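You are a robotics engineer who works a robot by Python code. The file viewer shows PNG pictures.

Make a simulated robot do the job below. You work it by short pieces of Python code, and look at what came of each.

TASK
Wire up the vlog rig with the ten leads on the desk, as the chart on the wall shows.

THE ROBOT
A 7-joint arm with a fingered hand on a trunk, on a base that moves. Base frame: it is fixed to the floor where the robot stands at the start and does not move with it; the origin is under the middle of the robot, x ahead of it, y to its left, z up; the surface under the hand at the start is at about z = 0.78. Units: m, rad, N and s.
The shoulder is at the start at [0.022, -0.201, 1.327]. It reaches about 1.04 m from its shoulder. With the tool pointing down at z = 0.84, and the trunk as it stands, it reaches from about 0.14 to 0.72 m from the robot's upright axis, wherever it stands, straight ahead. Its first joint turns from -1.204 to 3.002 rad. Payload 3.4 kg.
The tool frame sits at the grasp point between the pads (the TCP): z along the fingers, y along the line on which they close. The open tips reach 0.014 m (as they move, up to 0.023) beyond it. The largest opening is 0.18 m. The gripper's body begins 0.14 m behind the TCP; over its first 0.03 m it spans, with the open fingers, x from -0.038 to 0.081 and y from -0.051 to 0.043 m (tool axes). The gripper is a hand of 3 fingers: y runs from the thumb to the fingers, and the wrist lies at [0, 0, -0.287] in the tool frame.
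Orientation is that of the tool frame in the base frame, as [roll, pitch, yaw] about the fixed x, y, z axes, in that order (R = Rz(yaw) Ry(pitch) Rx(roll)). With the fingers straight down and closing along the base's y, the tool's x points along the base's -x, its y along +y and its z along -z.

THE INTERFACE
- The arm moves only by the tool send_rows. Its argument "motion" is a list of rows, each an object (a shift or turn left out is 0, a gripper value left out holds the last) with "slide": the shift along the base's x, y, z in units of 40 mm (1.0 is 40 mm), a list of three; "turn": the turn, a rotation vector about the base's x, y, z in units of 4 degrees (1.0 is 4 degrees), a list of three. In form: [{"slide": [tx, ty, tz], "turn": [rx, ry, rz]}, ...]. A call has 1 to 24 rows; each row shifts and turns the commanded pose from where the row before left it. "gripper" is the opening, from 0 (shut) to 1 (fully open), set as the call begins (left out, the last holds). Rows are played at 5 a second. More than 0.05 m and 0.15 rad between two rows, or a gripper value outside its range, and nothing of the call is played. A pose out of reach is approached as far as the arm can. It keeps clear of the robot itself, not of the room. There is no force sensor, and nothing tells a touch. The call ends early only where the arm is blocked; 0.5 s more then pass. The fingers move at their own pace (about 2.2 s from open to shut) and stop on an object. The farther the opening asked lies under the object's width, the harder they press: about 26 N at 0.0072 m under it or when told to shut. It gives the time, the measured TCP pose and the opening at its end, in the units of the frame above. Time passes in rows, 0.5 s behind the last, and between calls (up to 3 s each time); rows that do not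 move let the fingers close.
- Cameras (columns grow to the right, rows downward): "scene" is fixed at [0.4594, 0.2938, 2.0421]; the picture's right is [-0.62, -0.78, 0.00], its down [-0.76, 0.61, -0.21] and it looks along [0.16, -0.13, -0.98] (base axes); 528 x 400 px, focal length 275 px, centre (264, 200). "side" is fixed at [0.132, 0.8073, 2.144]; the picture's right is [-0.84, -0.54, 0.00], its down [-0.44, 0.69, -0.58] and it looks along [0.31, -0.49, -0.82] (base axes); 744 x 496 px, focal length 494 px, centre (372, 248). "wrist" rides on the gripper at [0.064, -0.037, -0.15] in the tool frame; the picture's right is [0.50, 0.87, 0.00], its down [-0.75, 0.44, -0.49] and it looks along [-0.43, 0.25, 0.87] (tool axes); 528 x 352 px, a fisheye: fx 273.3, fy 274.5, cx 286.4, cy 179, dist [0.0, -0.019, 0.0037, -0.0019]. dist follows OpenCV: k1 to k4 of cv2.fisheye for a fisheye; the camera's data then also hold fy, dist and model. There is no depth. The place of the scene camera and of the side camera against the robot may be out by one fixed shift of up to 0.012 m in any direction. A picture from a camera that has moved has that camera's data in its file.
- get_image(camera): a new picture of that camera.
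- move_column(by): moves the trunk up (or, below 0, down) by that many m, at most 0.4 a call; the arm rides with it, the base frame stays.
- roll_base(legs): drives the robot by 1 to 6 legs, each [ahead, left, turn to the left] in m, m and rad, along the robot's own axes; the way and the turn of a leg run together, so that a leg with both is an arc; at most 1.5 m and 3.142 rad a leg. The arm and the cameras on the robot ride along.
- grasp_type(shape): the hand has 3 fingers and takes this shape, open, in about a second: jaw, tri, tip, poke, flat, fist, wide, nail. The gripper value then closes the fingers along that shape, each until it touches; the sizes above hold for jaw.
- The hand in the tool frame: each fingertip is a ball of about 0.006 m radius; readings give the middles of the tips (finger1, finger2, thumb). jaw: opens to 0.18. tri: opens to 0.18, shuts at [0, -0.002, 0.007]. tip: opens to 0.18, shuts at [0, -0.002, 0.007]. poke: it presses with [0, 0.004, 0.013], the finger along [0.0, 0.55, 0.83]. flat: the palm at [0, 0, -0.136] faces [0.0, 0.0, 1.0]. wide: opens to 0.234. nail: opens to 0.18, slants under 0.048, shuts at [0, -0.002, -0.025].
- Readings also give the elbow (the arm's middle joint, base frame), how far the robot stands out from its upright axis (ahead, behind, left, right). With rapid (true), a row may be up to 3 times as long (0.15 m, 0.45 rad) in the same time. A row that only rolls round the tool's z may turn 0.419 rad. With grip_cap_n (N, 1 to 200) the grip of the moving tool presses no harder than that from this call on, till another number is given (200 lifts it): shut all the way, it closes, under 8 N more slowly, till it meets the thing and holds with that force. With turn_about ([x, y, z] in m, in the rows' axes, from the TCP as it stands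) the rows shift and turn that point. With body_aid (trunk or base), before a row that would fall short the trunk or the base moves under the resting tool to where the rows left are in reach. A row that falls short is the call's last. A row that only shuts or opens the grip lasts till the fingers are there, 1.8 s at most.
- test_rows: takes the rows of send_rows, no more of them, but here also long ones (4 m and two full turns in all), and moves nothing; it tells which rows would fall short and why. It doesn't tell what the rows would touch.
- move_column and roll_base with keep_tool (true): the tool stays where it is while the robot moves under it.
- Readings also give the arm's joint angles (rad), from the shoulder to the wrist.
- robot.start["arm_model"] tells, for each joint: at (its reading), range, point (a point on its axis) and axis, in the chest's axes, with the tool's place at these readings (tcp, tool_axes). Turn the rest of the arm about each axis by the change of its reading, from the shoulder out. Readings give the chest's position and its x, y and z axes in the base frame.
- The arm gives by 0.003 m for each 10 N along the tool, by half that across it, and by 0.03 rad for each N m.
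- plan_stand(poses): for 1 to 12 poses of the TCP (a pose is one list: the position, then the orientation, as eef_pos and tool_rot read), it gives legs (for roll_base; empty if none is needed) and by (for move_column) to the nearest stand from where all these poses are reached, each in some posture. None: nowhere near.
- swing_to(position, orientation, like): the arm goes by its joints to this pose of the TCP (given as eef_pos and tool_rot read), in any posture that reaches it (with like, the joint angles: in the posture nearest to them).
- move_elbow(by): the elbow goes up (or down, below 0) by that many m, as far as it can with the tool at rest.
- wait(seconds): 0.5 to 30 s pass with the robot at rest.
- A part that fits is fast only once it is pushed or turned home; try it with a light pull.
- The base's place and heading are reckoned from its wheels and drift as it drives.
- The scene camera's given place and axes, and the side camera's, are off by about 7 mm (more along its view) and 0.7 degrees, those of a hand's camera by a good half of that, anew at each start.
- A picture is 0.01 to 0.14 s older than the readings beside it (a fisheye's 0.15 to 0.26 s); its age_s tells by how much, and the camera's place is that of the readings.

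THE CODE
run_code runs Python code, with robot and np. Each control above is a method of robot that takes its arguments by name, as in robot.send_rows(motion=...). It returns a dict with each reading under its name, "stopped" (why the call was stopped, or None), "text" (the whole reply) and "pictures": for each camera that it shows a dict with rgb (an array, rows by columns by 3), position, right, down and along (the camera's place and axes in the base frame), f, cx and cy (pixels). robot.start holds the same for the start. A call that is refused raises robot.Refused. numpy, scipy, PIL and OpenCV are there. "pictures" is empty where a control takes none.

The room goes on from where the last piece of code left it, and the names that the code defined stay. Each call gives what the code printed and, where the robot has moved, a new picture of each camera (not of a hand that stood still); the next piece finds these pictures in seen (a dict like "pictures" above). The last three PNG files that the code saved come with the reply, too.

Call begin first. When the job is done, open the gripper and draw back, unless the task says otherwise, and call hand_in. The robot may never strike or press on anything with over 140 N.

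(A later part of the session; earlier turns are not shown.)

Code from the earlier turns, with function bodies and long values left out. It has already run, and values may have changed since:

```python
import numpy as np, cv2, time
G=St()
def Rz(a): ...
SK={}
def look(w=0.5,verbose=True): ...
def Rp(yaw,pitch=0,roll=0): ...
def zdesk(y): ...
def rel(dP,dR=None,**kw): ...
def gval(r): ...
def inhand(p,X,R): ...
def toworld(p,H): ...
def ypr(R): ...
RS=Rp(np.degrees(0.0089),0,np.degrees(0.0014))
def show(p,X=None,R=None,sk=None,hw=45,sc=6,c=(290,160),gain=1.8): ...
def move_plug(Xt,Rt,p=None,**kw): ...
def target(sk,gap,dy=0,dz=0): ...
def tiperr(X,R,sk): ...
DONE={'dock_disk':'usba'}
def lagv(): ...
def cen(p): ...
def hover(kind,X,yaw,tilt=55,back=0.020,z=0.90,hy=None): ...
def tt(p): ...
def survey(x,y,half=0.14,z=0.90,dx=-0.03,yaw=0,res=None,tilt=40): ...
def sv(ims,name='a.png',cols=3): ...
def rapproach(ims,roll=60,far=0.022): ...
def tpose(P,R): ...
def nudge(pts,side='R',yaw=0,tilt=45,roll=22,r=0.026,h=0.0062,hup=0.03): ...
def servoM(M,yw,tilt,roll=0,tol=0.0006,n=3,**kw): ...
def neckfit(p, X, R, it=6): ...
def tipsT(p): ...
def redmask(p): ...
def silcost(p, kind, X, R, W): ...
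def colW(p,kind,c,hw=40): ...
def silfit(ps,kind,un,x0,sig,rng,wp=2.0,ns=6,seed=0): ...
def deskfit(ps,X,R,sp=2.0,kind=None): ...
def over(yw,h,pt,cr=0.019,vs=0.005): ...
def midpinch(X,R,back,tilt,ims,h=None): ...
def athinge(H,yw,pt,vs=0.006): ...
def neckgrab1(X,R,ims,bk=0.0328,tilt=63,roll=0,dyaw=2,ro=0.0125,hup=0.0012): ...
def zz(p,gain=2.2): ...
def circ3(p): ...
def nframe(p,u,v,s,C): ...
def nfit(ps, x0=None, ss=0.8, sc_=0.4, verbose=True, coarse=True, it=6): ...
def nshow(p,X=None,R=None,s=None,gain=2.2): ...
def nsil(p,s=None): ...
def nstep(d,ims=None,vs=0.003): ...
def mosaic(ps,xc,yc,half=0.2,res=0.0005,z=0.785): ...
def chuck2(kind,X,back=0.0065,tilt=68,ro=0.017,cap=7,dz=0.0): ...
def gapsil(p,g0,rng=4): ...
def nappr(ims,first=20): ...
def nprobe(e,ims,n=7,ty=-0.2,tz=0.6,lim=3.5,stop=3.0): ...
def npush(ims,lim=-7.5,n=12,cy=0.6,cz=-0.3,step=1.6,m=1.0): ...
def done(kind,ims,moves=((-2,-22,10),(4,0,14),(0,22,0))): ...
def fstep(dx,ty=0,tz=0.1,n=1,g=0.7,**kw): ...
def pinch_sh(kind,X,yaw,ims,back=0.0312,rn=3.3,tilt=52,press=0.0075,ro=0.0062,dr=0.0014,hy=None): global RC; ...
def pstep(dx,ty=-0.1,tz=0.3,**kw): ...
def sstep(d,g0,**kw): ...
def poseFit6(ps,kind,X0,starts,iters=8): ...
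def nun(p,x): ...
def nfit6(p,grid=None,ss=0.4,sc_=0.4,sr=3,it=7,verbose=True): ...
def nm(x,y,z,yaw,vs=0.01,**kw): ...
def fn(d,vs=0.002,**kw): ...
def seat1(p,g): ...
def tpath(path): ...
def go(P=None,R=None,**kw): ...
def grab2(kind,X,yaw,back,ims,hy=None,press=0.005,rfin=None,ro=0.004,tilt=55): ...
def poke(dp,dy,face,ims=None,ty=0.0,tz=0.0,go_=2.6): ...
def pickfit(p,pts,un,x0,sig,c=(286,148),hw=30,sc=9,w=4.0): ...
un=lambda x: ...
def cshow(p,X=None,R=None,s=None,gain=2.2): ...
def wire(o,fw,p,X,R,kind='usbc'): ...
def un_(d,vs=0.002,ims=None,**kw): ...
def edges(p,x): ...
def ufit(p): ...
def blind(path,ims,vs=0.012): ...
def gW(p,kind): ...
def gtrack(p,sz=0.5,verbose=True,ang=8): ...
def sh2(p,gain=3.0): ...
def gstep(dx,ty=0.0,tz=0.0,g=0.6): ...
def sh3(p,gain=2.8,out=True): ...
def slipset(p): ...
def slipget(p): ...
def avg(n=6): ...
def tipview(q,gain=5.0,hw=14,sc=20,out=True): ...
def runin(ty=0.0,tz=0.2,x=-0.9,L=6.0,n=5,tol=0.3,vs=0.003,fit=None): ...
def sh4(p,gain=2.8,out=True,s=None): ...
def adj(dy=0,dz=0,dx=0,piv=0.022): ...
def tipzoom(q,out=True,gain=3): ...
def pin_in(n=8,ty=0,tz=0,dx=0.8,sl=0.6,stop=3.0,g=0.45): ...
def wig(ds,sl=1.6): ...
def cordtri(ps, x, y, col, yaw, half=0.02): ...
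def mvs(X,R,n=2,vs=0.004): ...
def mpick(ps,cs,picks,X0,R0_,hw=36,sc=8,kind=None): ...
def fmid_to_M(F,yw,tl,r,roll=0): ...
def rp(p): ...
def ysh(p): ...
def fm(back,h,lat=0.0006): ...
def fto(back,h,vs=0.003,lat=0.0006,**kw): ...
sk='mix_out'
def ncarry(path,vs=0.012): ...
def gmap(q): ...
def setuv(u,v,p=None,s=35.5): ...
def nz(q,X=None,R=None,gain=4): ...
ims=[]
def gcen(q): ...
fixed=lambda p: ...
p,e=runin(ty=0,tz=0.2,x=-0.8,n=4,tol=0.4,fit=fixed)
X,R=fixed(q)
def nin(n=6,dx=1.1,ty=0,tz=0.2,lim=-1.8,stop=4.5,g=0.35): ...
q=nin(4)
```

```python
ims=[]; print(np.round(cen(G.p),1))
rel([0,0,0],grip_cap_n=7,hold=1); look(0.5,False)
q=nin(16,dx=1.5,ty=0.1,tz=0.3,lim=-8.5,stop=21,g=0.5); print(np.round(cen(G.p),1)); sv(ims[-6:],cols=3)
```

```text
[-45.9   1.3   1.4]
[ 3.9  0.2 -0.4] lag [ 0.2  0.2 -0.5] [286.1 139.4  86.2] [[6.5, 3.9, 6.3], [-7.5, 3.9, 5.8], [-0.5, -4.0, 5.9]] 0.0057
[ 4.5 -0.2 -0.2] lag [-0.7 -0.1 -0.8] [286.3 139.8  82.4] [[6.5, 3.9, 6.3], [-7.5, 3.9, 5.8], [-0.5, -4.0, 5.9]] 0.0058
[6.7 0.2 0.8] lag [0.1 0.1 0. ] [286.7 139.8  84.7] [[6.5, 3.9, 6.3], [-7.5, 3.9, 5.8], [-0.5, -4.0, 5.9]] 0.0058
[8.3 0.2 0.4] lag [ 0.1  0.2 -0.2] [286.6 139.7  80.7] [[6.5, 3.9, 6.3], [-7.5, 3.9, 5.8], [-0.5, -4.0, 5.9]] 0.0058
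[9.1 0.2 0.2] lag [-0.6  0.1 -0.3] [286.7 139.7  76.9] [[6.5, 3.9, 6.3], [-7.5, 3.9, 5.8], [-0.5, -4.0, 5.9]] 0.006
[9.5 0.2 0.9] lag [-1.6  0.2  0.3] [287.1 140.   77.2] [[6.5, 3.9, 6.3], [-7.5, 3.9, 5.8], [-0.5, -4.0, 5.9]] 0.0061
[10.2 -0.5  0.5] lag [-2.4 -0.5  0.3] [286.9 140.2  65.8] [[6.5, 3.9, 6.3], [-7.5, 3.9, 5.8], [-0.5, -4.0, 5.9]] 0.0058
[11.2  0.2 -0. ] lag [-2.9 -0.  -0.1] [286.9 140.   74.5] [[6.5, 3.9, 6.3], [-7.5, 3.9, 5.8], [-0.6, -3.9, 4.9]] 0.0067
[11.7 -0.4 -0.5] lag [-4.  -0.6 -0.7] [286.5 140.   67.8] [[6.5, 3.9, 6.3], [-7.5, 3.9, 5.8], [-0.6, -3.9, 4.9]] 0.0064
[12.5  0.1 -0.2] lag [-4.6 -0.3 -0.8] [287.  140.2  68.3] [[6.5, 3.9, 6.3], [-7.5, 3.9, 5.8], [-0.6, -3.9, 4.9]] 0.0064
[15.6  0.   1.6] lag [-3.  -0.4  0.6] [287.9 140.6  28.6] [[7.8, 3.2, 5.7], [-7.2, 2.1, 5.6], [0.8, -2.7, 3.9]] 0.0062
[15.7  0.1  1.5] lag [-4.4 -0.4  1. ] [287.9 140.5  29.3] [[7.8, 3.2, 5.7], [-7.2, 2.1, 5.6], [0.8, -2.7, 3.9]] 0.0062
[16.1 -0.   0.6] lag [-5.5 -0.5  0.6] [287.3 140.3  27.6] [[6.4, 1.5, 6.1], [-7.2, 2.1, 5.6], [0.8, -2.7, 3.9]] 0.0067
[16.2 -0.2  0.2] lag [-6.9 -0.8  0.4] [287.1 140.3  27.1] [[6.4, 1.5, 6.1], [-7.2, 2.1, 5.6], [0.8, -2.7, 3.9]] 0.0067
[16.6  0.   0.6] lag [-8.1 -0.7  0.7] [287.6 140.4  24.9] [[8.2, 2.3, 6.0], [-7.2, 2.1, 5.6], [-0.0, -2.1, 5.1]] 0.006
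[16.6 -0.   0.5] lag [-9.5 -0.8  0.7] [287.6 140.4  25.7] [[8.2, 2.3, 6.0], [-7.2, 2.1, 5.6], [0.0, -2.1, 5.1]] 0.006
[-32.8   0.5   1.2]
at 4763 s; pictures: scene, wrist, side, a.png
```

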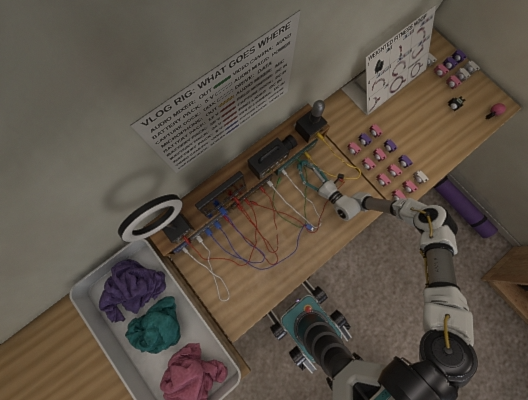

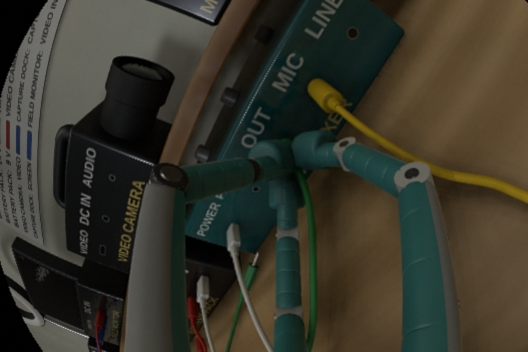

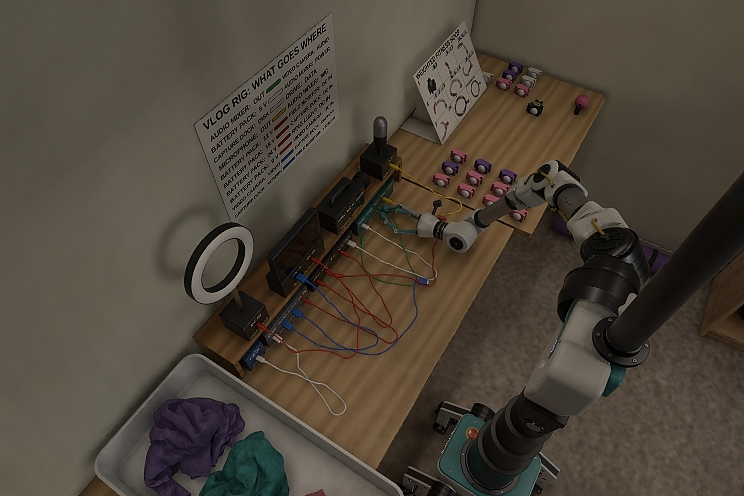

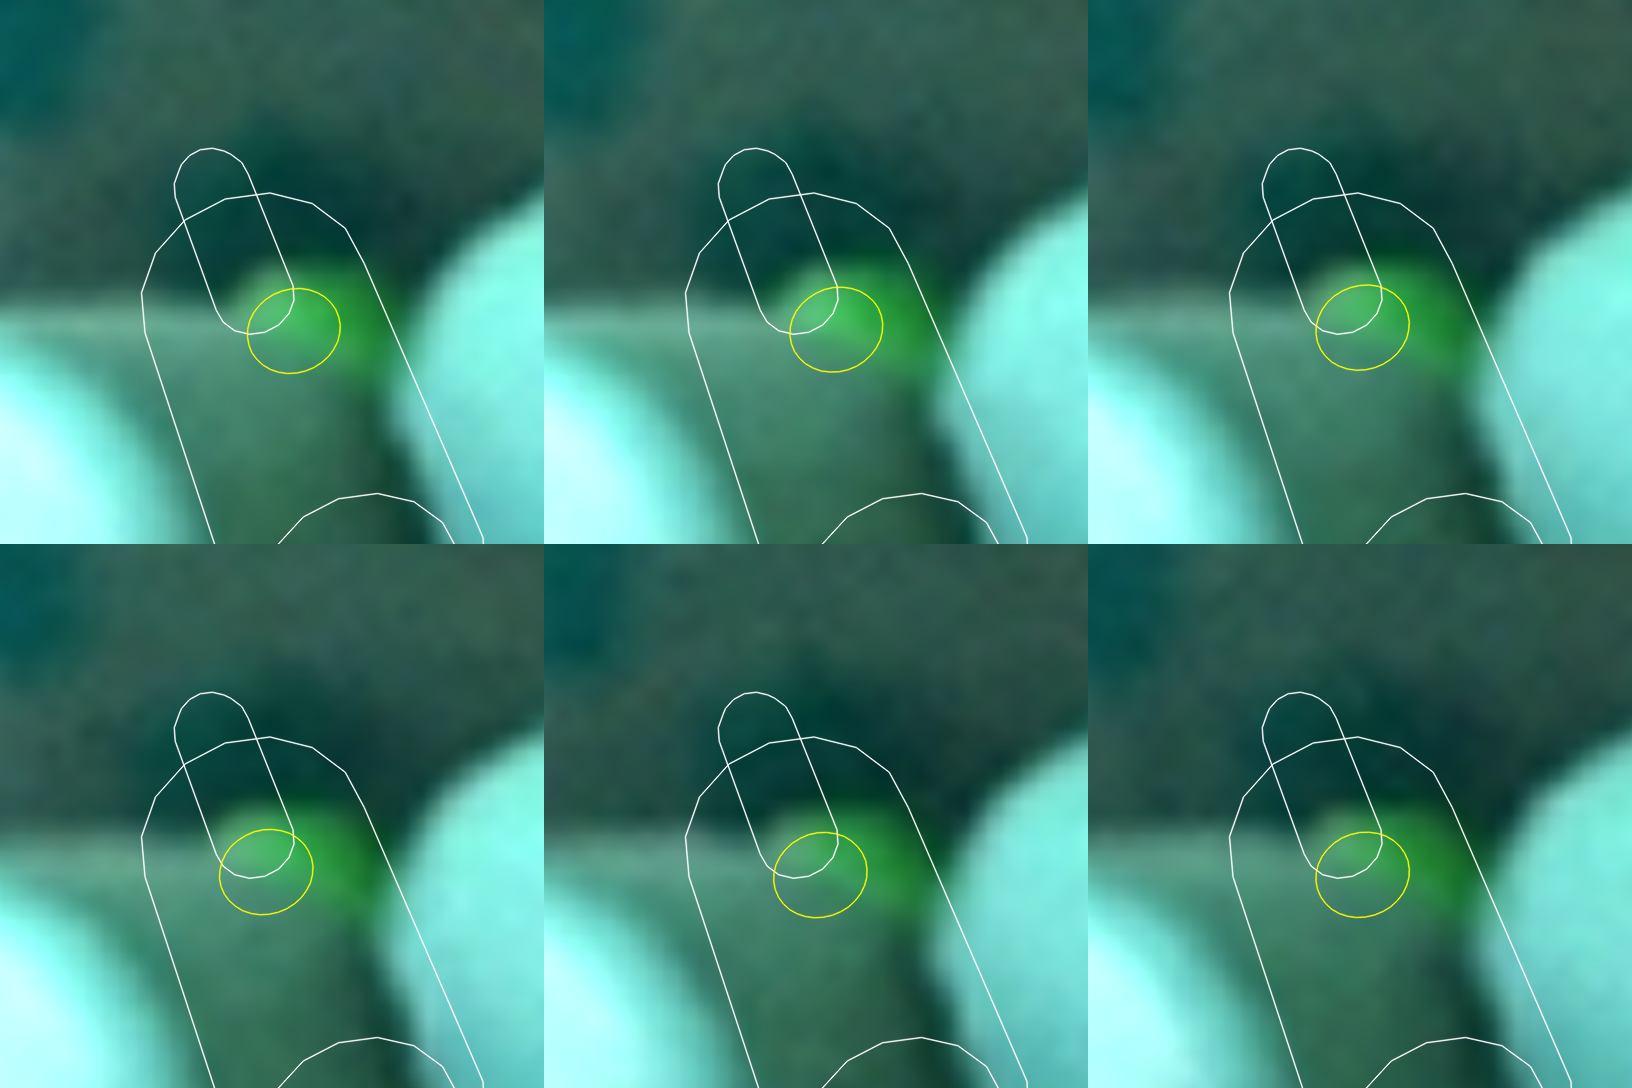

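```python
ims=[]; x=done('aux',ims); sv(ims,cols=2)
```

```text
[-9.5 -0.7  0.6] cen [-33.7   0.7   1.7] lag [-0.9 -0.2  0.6] w 0.0043
mix_out body front (gap,y,z) [-2.77  0.19 -0.08] ypr [-1.4  3.4  0. ] dl 0.3 cost 0.17
at 4773 s; pictures: scene, wrist, side, a.png
```

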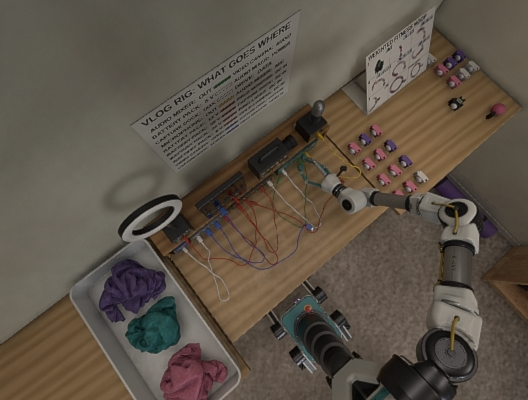

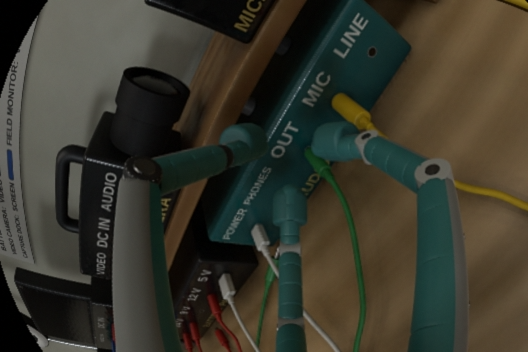

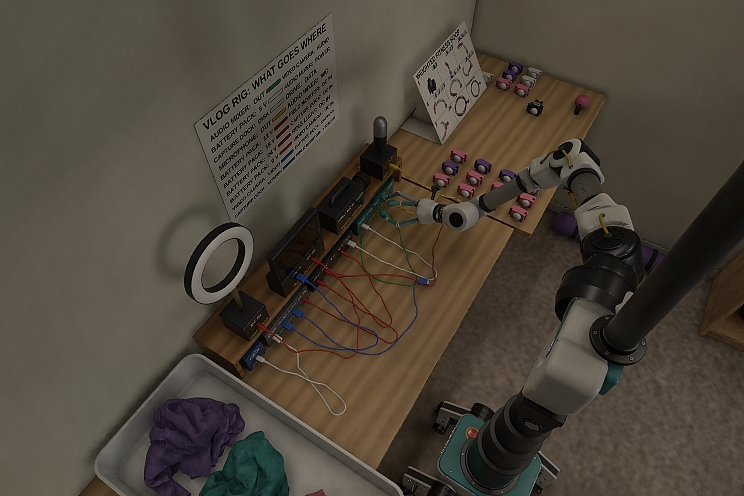

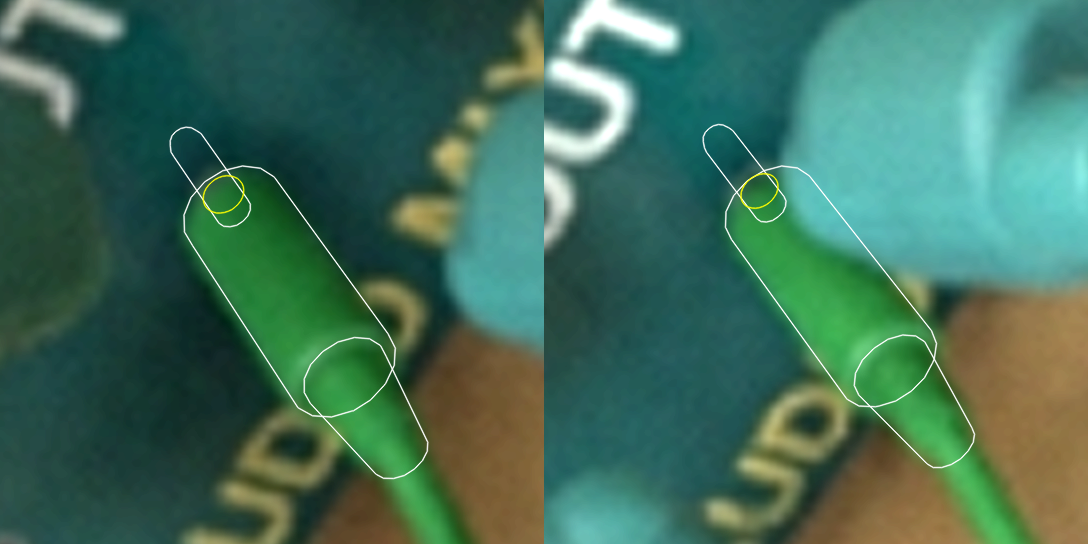

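```python
ims=[]; X0=SK[sk]+RS@np.array([-0.0027,0,0])
p=chuck2('aux',X0,back=0.0055,dz=-0.003,tilt=70,ro=0.016); ims.append(nshow(p,None,None,sk,gain=3))
p=npush(ims,lim=-8.5,n=10,cy=0.4,cz=0.3,step=1.6); sv(ims[:1]+ims[-2:],cols=3)
```

```text
chuck cen [-32.6   0.1  -0.7] w 0.0069 [[5.3, 2.4, 6.8], [-4.6, 2.6, 6.7], [0.6, -12.1, 7.6]]
[0.8 0.2 0.6] cen [-32.6   0.1  -0.7] lag [-0.8 -0.1 -0.6] w 0.0069
[1.6 0.2 0.6] cen [-32.    0.6  -0.5] lag [-1.8 -0.1 -0.5] w 0.0069
[ 1.6 -0.1  0.5] cen [-32.2   1.1  -1. ] lag [-3.1  0.4 -0.6] w 0.0069
[ 1.6 -0.4  0.6] cen [-31.5   0.9  -0.7] lag [-4.   0.6 -0.9] w 0.0068
[ 1.6 -0.3  0.6] cen [-31.8   1.1  -1.3] lag [-5.1  0.6 -1.5] w 0.0074
[ 1.6 -0.4  0.6] cen [-28.8   1.   -0.3] lag [-3.6  0.9 -1.2] w 0.0074
[ 1.6 -0.4  0.4] cen [-27.6   0.3   0. ] lag [-4.1  0.6 -1.3] w 0.0074
[1.6 0.  0.2] cen [-27.3   0.2  -0.1] lag [-5.5  0.5 -1.3] w 0.0074
[1.6 0.1 0.2] cen [-26.5   0.5  -0.6] lag [-6.5  0.7 -2.1] w 0.0076
[ 1.6 -0.1  0.6] cen [-26.6   0.3  -1.2] lag [-7.8  0.8 -2.7] w 0.0076
[[4.3, 5.7, 6.9], [-4.5, 6.4, 6.7], [-0.2, -10.6, 6.2]]
at 4790 s; pictures: scene, wrist, side, a.png
```

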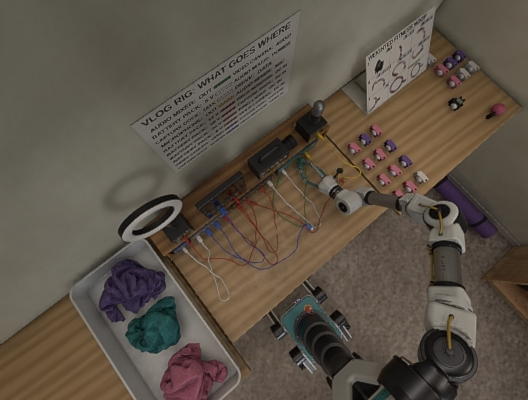

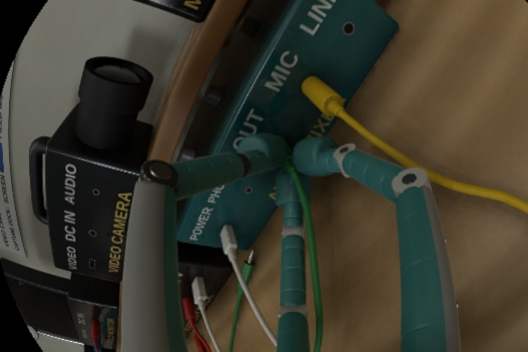

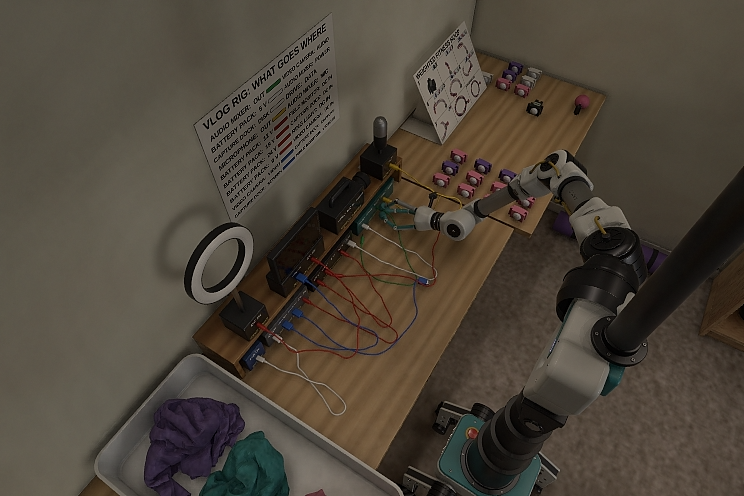

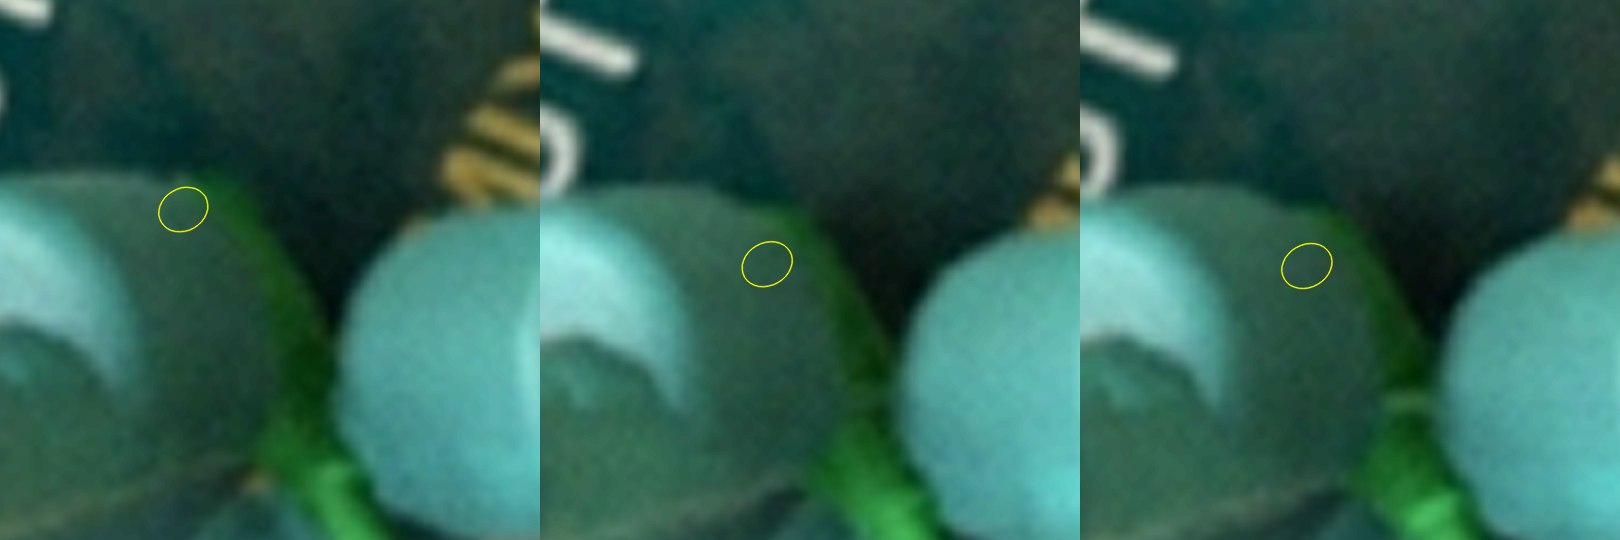

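```python
ims=[]; x=done('aux',ims,moves=((-2,-14,12),(2,-6,14),(0,14,0))); sv(ims,cols=2); print(list(DONE))
```

```text
[-7.8  0.7 -2.5] cen [-27.5  -0.1  -0.6] lag [-1.3 -0.1 -0.7] w 0.0075
mix_out body front (gap,y,z) [-0.77  0.44  0.37] ypr [ 1.8 -1.9  0. ] dl 0.3 cost 0.15
['dock_disk', 'drv_data', 'dock_screen', 'dock_cap', 'dock_dc', 'b19', 'mon_vid', 'b24', 'ring_dc', 'mon_dc', 'b12', 'b5', 'mix_mic', 'mic_out', 'mix_pow', 'mix_out']
at 4799 s; pictures: scene, wrist, side, a.png
```

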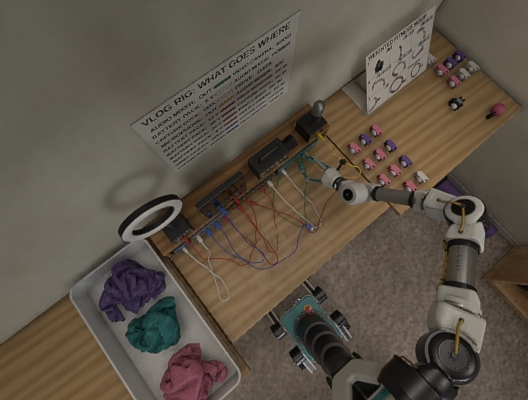

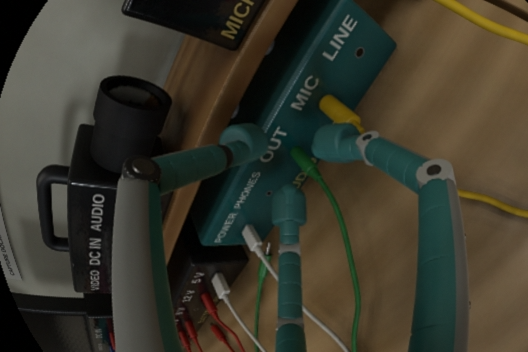

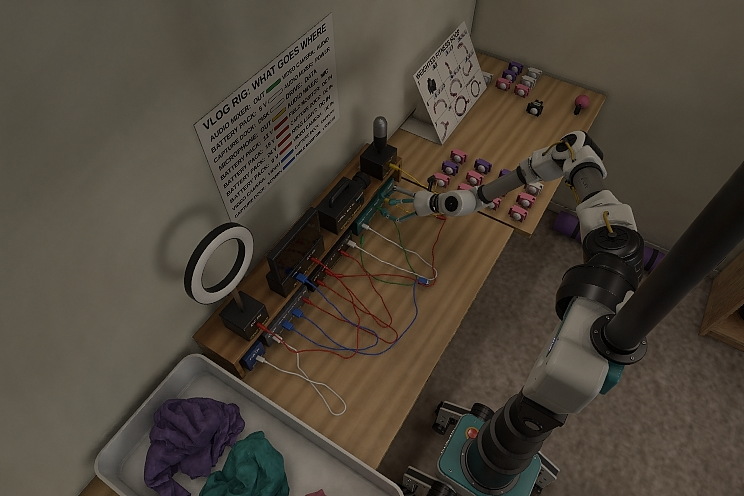

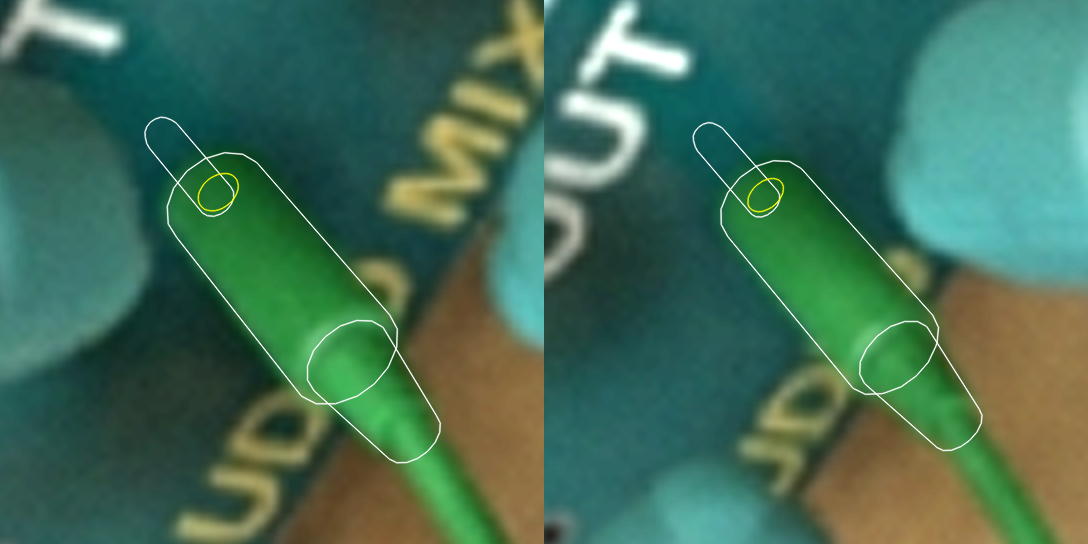

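```python
rel([-0.02,0,0.02],vs=0.015); look(0.5,False)
o1=survey(0.62,0.11,half=0.10,z=0.89,dx=-0.03,yaw=10); pA=G.p
o2=survey(0.62,0.11,half=0.10,z=0.87,dx=-0.03,yaw=-25,tilt=50); pB=G.p; print(G.r['joint angles'])
sv([o1,o2],cols=2)
```

```text
nlm 17 elbow [0.2684, -0.1983, 1.2728]
nlm 25 elbow [0.3221, -0.1053, 1.1904]
[1.19, 0.614, -2.046, 1.97, 0.183, -1.588, -0.934]
at 4808 s; pictures: scene, wrist, side, a.png
```

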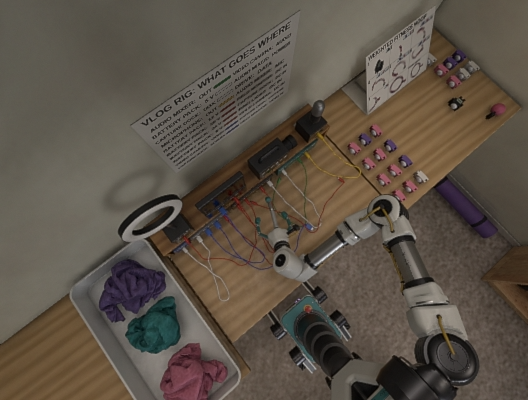

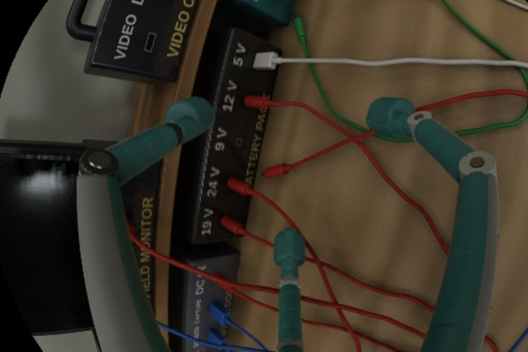

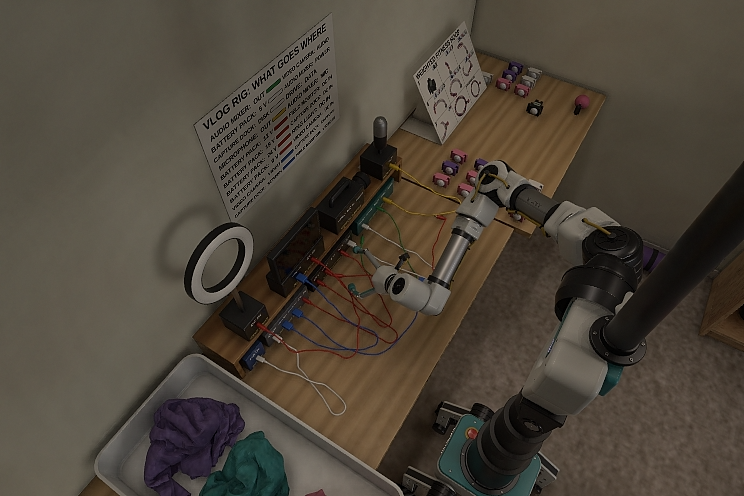

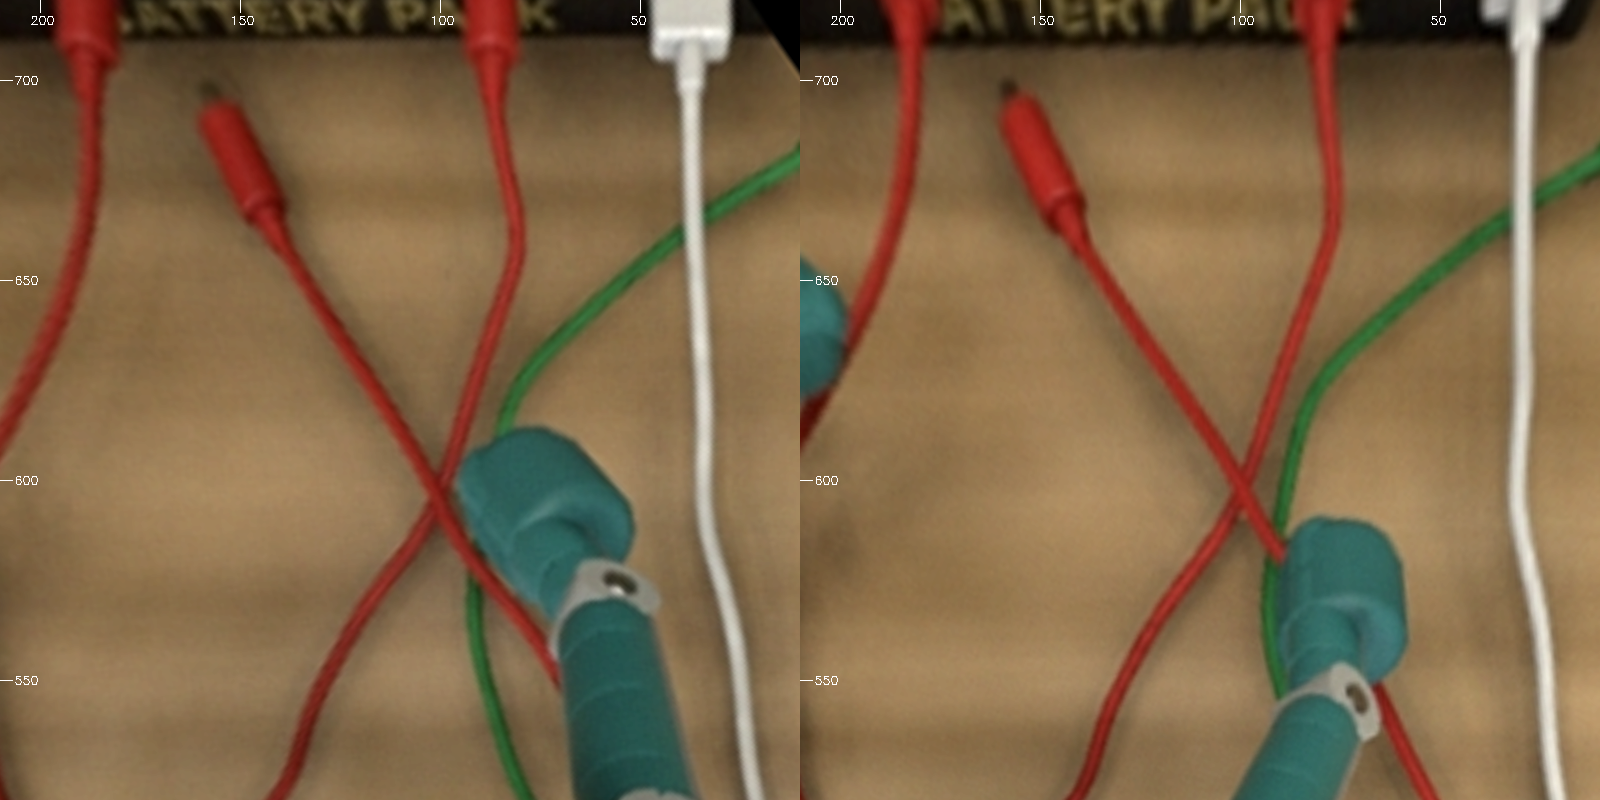

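```python
ims=[]; sk='b9'; tl=60; yw=31
X,yaw=hover('dc',[0.690,0.155],28,tilt=tl,back=0.031,hy=yw); print(G.r['joint angles']); p=G.p; ims.append(show(p,X,Rp(yaw),gain=2.2)); ps=[pA,pB,p]
Xp,Rq=poseFit6(ps,'dc',X,[(0,0,0,yaw,0)]); zd=zdesk(Xp[1]); yw=ypr(Rq)[0]+4; r_=0.0125
rel([0,0,0],gripper=gval(r_+0.003),grip_cap_n=200)
p=servoM(fmid_to_M(fm(0.033,0.020),yw,tl,r_),yw,tl,tol=0.001,n=2,vs=0.008,vr=0.05); rel([0,0,0],gripper=gval(r_))
p=servoM(fmid_to_M(fm(0.033,0.0095),yw,tl,r_),yw,tl,tol=0.0007,n=3,vs=0.004); rp(p); ims.append(show(p,Xp,Rq,gain=2.2))
p=fto(0.0328,0.0055); ims.append(show(p,Xp,Rq,gain=2.2))
sv(ims,cols=3)
```

```text
found [693.1 148.4 786.7] 26.5 cost 0.11 nlm 20
[0.846, 0.902, -1.553, 1.386, -1.422, -0.112, -0.511]
front [693.1 148.3 787.1] h 5.7 ypr [25.6  1.7 -1.1] dl 0.05 cost 0.17
[[-30.8, -11.5, 2.8], [-32.7, 10.8, 4.7], [-22.6, 1.0, 20.9]] [ 7.8  9.2 25.8] [[11.7, 7.0, 8.6], [-10.7, 6.0, 7.5], [-0.5, -12.9, 6.9]] 0.0126
[[-33.6, -9.6, 1.5], [-34.4, 12.4, 1.6], [-24.3, 2.6, 17.8]] [ 6.3  6.  22.7] [[11.3, 6.1, 6.7], [-10.7, 6.0, 7.5], [-0.5, -12.9, 6.9]] 0.0125
at 4825 s; pictures: scene, wrist, side, a.png
```

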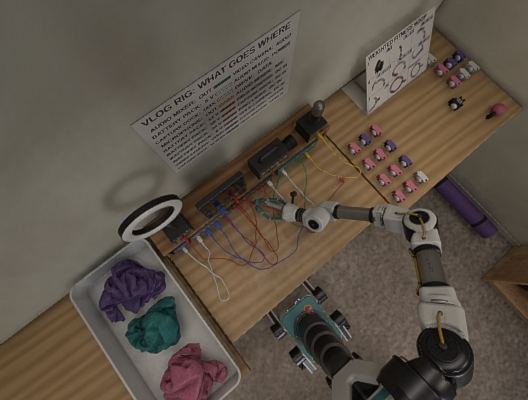

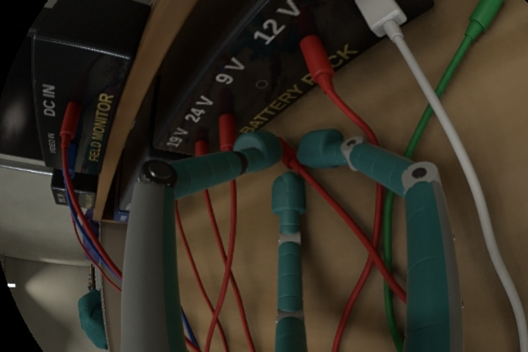

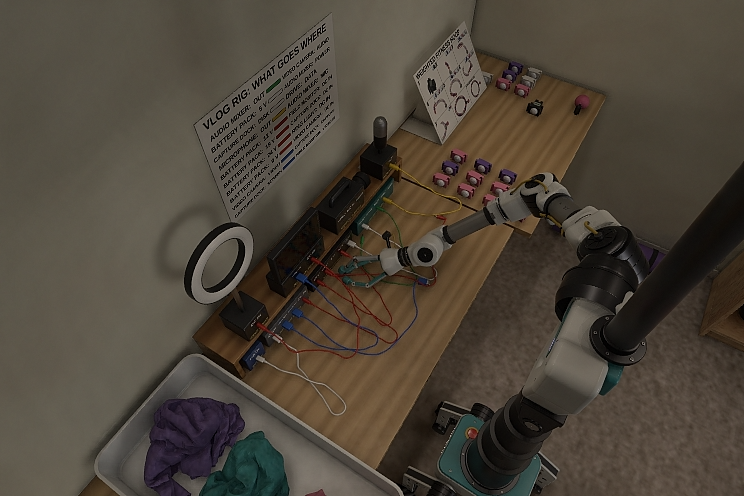

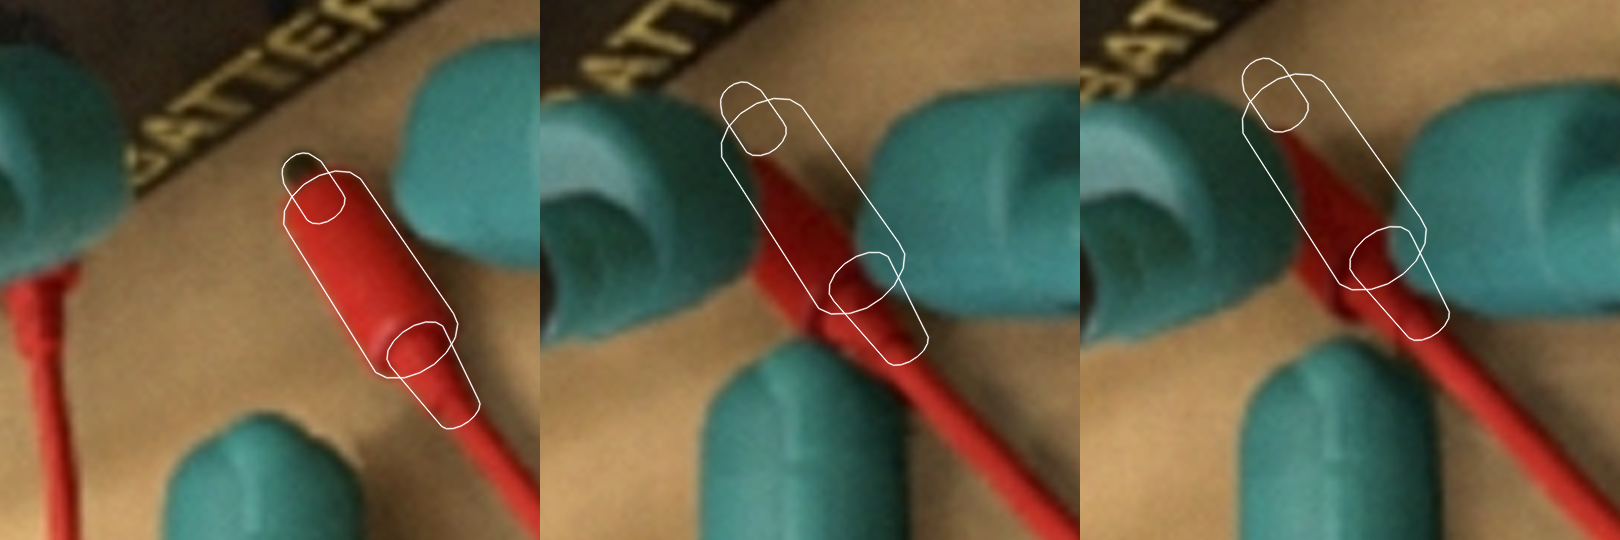

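```python
ims=[]; p=G.p
X,(Xp,Rq)=pickfit(p,[((-25.9,0,0),(1362-1080,290)),((-37,0,0),(1422-1080,338)),((-10,-5.8,0),(1320-1080,160))],lambda x:(np.array([x[0],x[1],zd*1e3+5.4])*1e-3,Rp(x[2])),[690,153,35],[6,6,10],c=(290,160),hw=45,sc=6)
ims.append(show(p,Xp,Rq,gain=2.2)); rp(p)
p=fto(0.0320,0.0052,lat=0.0003); ims.append(show(p,Xp,Rq,gain=2.2))
rel([0,0,-0.0030]-Rz(yw)[:,0]*0.001,vs=0.003,gripper=gval(0.0080),hold=5,grip_cap_n=4); p=look(0.5,False); rp(p); ims.append(show(p,Xp,Rq,gain=2.2))
sv(ims,cols=3)
```

```text
pick [688.6 154.1  34.1] res [[4.0, -8.0], [-5.0, 2.0], [2.0, 7.0]]
[[-34.3, -11.8, 0.9], [-31.8, 10.1, 0.6], [-23.7, -0.8, 17.3]] [ 6.3  6.  22.7] [[11.3, 6.1, 6.7], [-10.7, 6.0, 7.5], [-0.5, -12.9, 6.9]] 0.0125
[[-34.4, -11.2, 0.7], [-31.7, 10.6, 0.7], [-23.7, -0.3, 17.3]] [ 6.1  6.1 22.7] [[11.3, 6.4, 6.7], [-10.7, 6.0, 7.5], [-0.5, -12.9, 6.9]] 0.0124
[[-33.7, -7.1, 1.5], [-31.8, 8.0, 1.6], [-29.7, -0.0, 8.4]] [ 6.9  7.  13.8] [[7.8, 1.8, 5.6], [-7.4, 1.4, 6.2], [0.4, -5.9, 5.2]] 0.008
at 4828 s; pictures: scene, wrist, side, a.png
```

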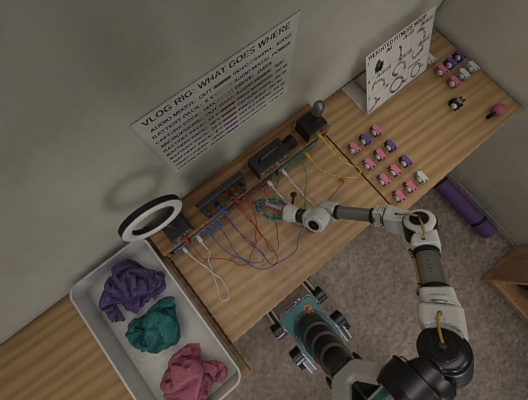

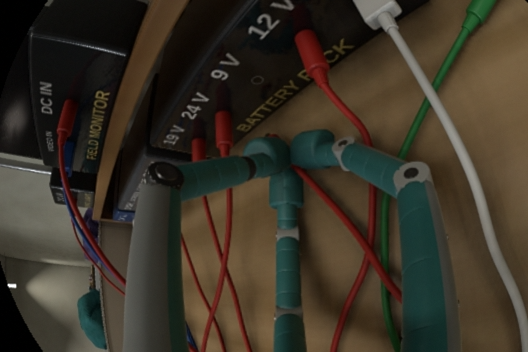

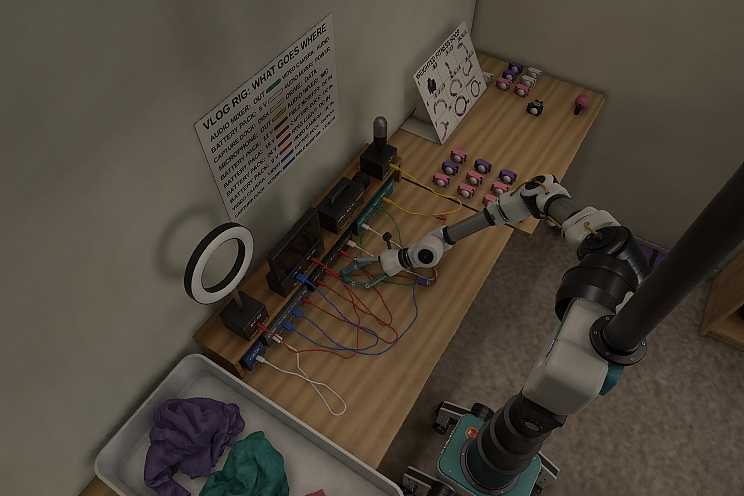

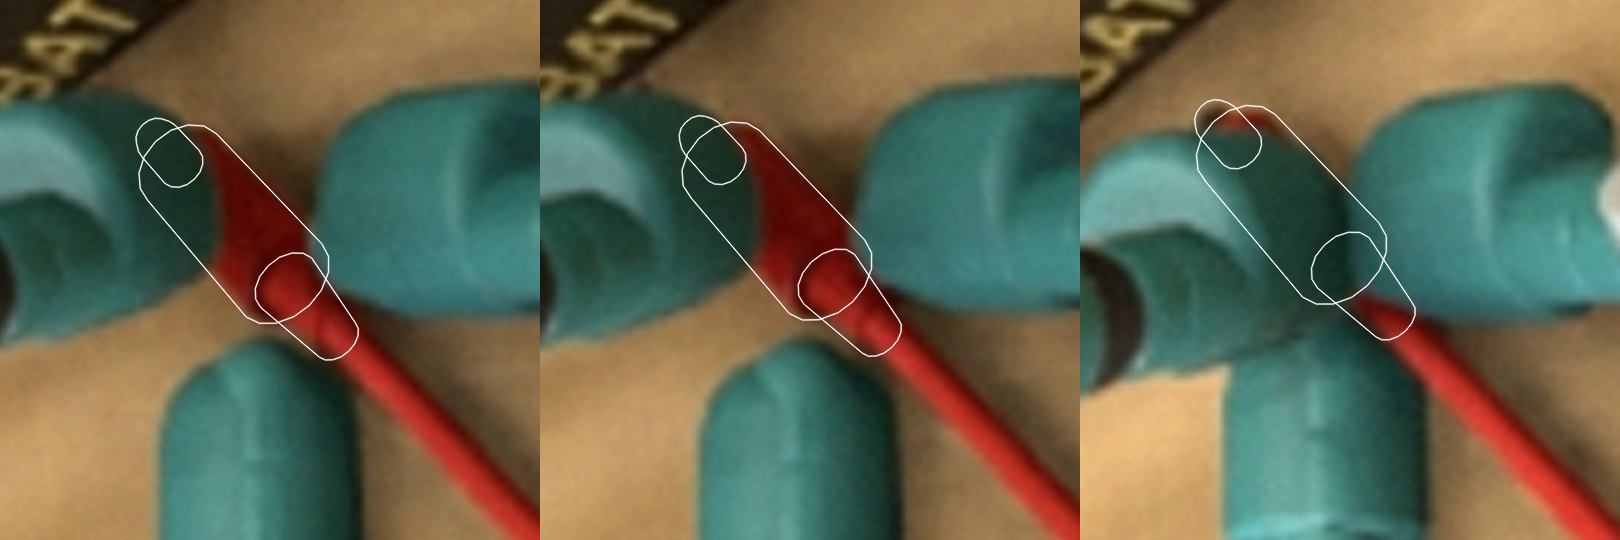

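```python
ims=[]
for dz in (0.003,0.003,0.004):
    rel([0,0,dz],vs=0.003); p=look(0.5,False); rp(p); ims.append(show(p,Xp,Rq,gain=2.2))
sv(ims,cols=3)
```

```text
[[-32.1, -7.8, 4.7], [-31.1, 7.5, 2.9], [-28.0, -0.8, 11.6]] [10.1  8.3 17. ] [[7.8, 1.8, 5.6], [-7.6, 3.6, 6.3], [0.4, -5.9, 5.2]] 0.0079
[[-31.4, -7.3, 7.6], [-30.6, 7.3, 6.5], [-27.3, -0.2, 14.5]] [13.  11.9 19.9] [[7.8, 1.8, 5.6], [-6.8, 3.0, 5.9], [0.4, -5.9, 5.2]] 0.0079
[[-32.2, -7.3, 11.1], [-31.3, 7.3, 9.9], [-28.1, -0.2, 18.0]] [16.5 15.3 23.4] [[7.8, 1.8, 5.6], [-6.8, 3.0, 5.9], [0.4, -5.9, 5.2]] 0.0079
at 4833 s; pictures: scene, wrist, side, a.png
```

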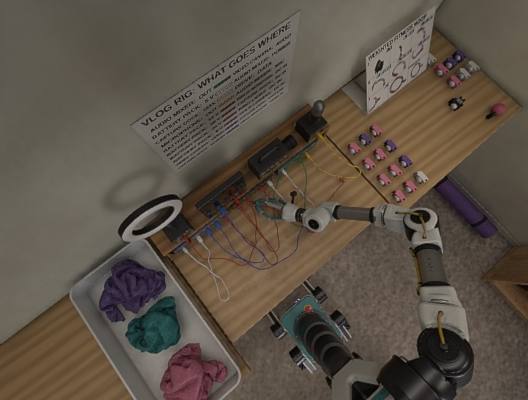

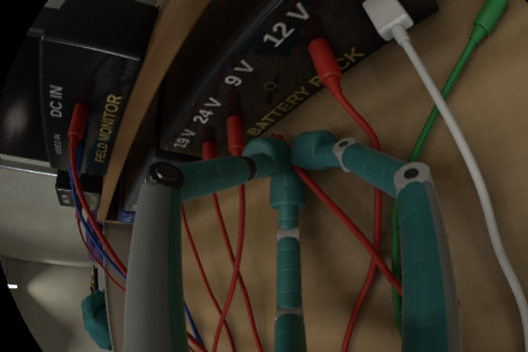

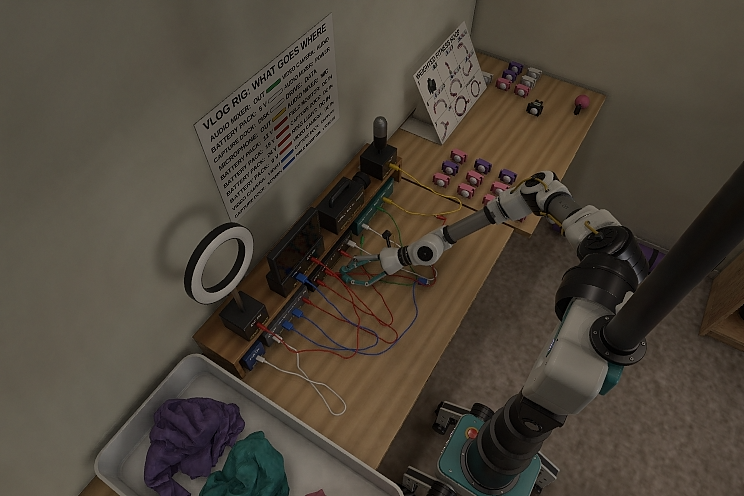

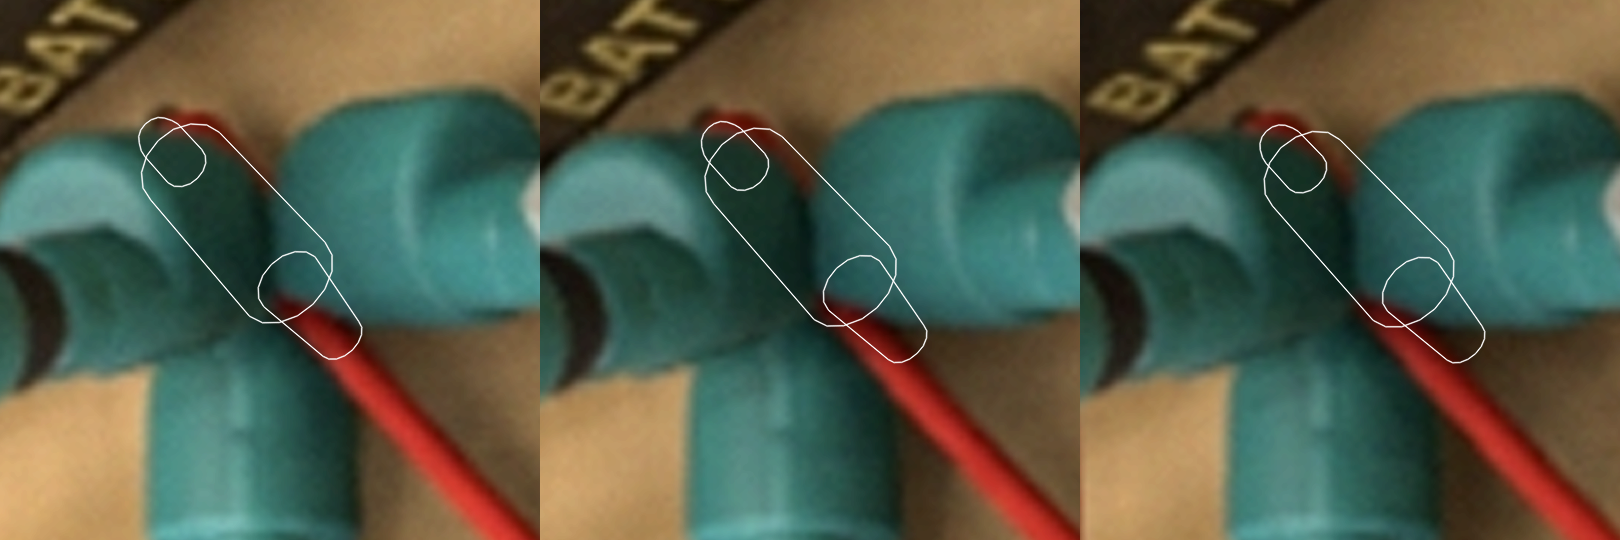

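```python
ims=[]; G.kind='dc'; G.Cn=None; G.sn=34.0; G.xn=np.array([-2,28,34,0,0,0.08]); print(circ3(G.p))
q=avg(4); X,R=nfit(q); print(np.round(X*1e3,1),ypr(R),'h',(X[2]-zd)*1e3); ims.append(nshow(q,X,R,gain=2.6))
print(tpath([(0.685,0.14,0.797,15),(0.68,0.128,0.80,0),(0.70,0.128,0.816,0)]))
p=ncarry([(0.683,0.142,0.796,16,ypr(R)[1]),(0.676,0.130,0.797,0,ypr(R)[1])],vs=0.006); print(G.r['joint angles']); sv(ims,cols=3)
```

```text
(array([0.0004, 0.0015, 0.0057]), np.float64(0.00738567615931435))
nfit [-14.11  24.79  34.03   0.    -0.01   0.08] sd [1.77 4.04 0.8  0.4  0.4  0.06] c 0.27
[687.9 158.9 795.5] [42.3599 -4.892   1.3318] h 14.098668971175844
every row is in reach
[682. 140. 794.] [13.6 -6.9] [-11.3  22.7  34. ] c 0.40 [[7.8, 1.8, 5.6], [-6.8, 3.0, 5.9], [0.4, -5.9, 5.2]] 0.0073
[675. 129. 793.] [ -2.9 -10.9] [-8.  16.8 34. ] c 0.29 [[7.8, 1.8, 5.6], [-6.8, 3.0, 5.9], [0.4, -5.9, 5.2]] 0.0073
[0.81, 0.642, -1.794, 1.628, -0.391, -1.257, -1.121]
at 4839 s; pictures: scene, wrist, side, a.png
```

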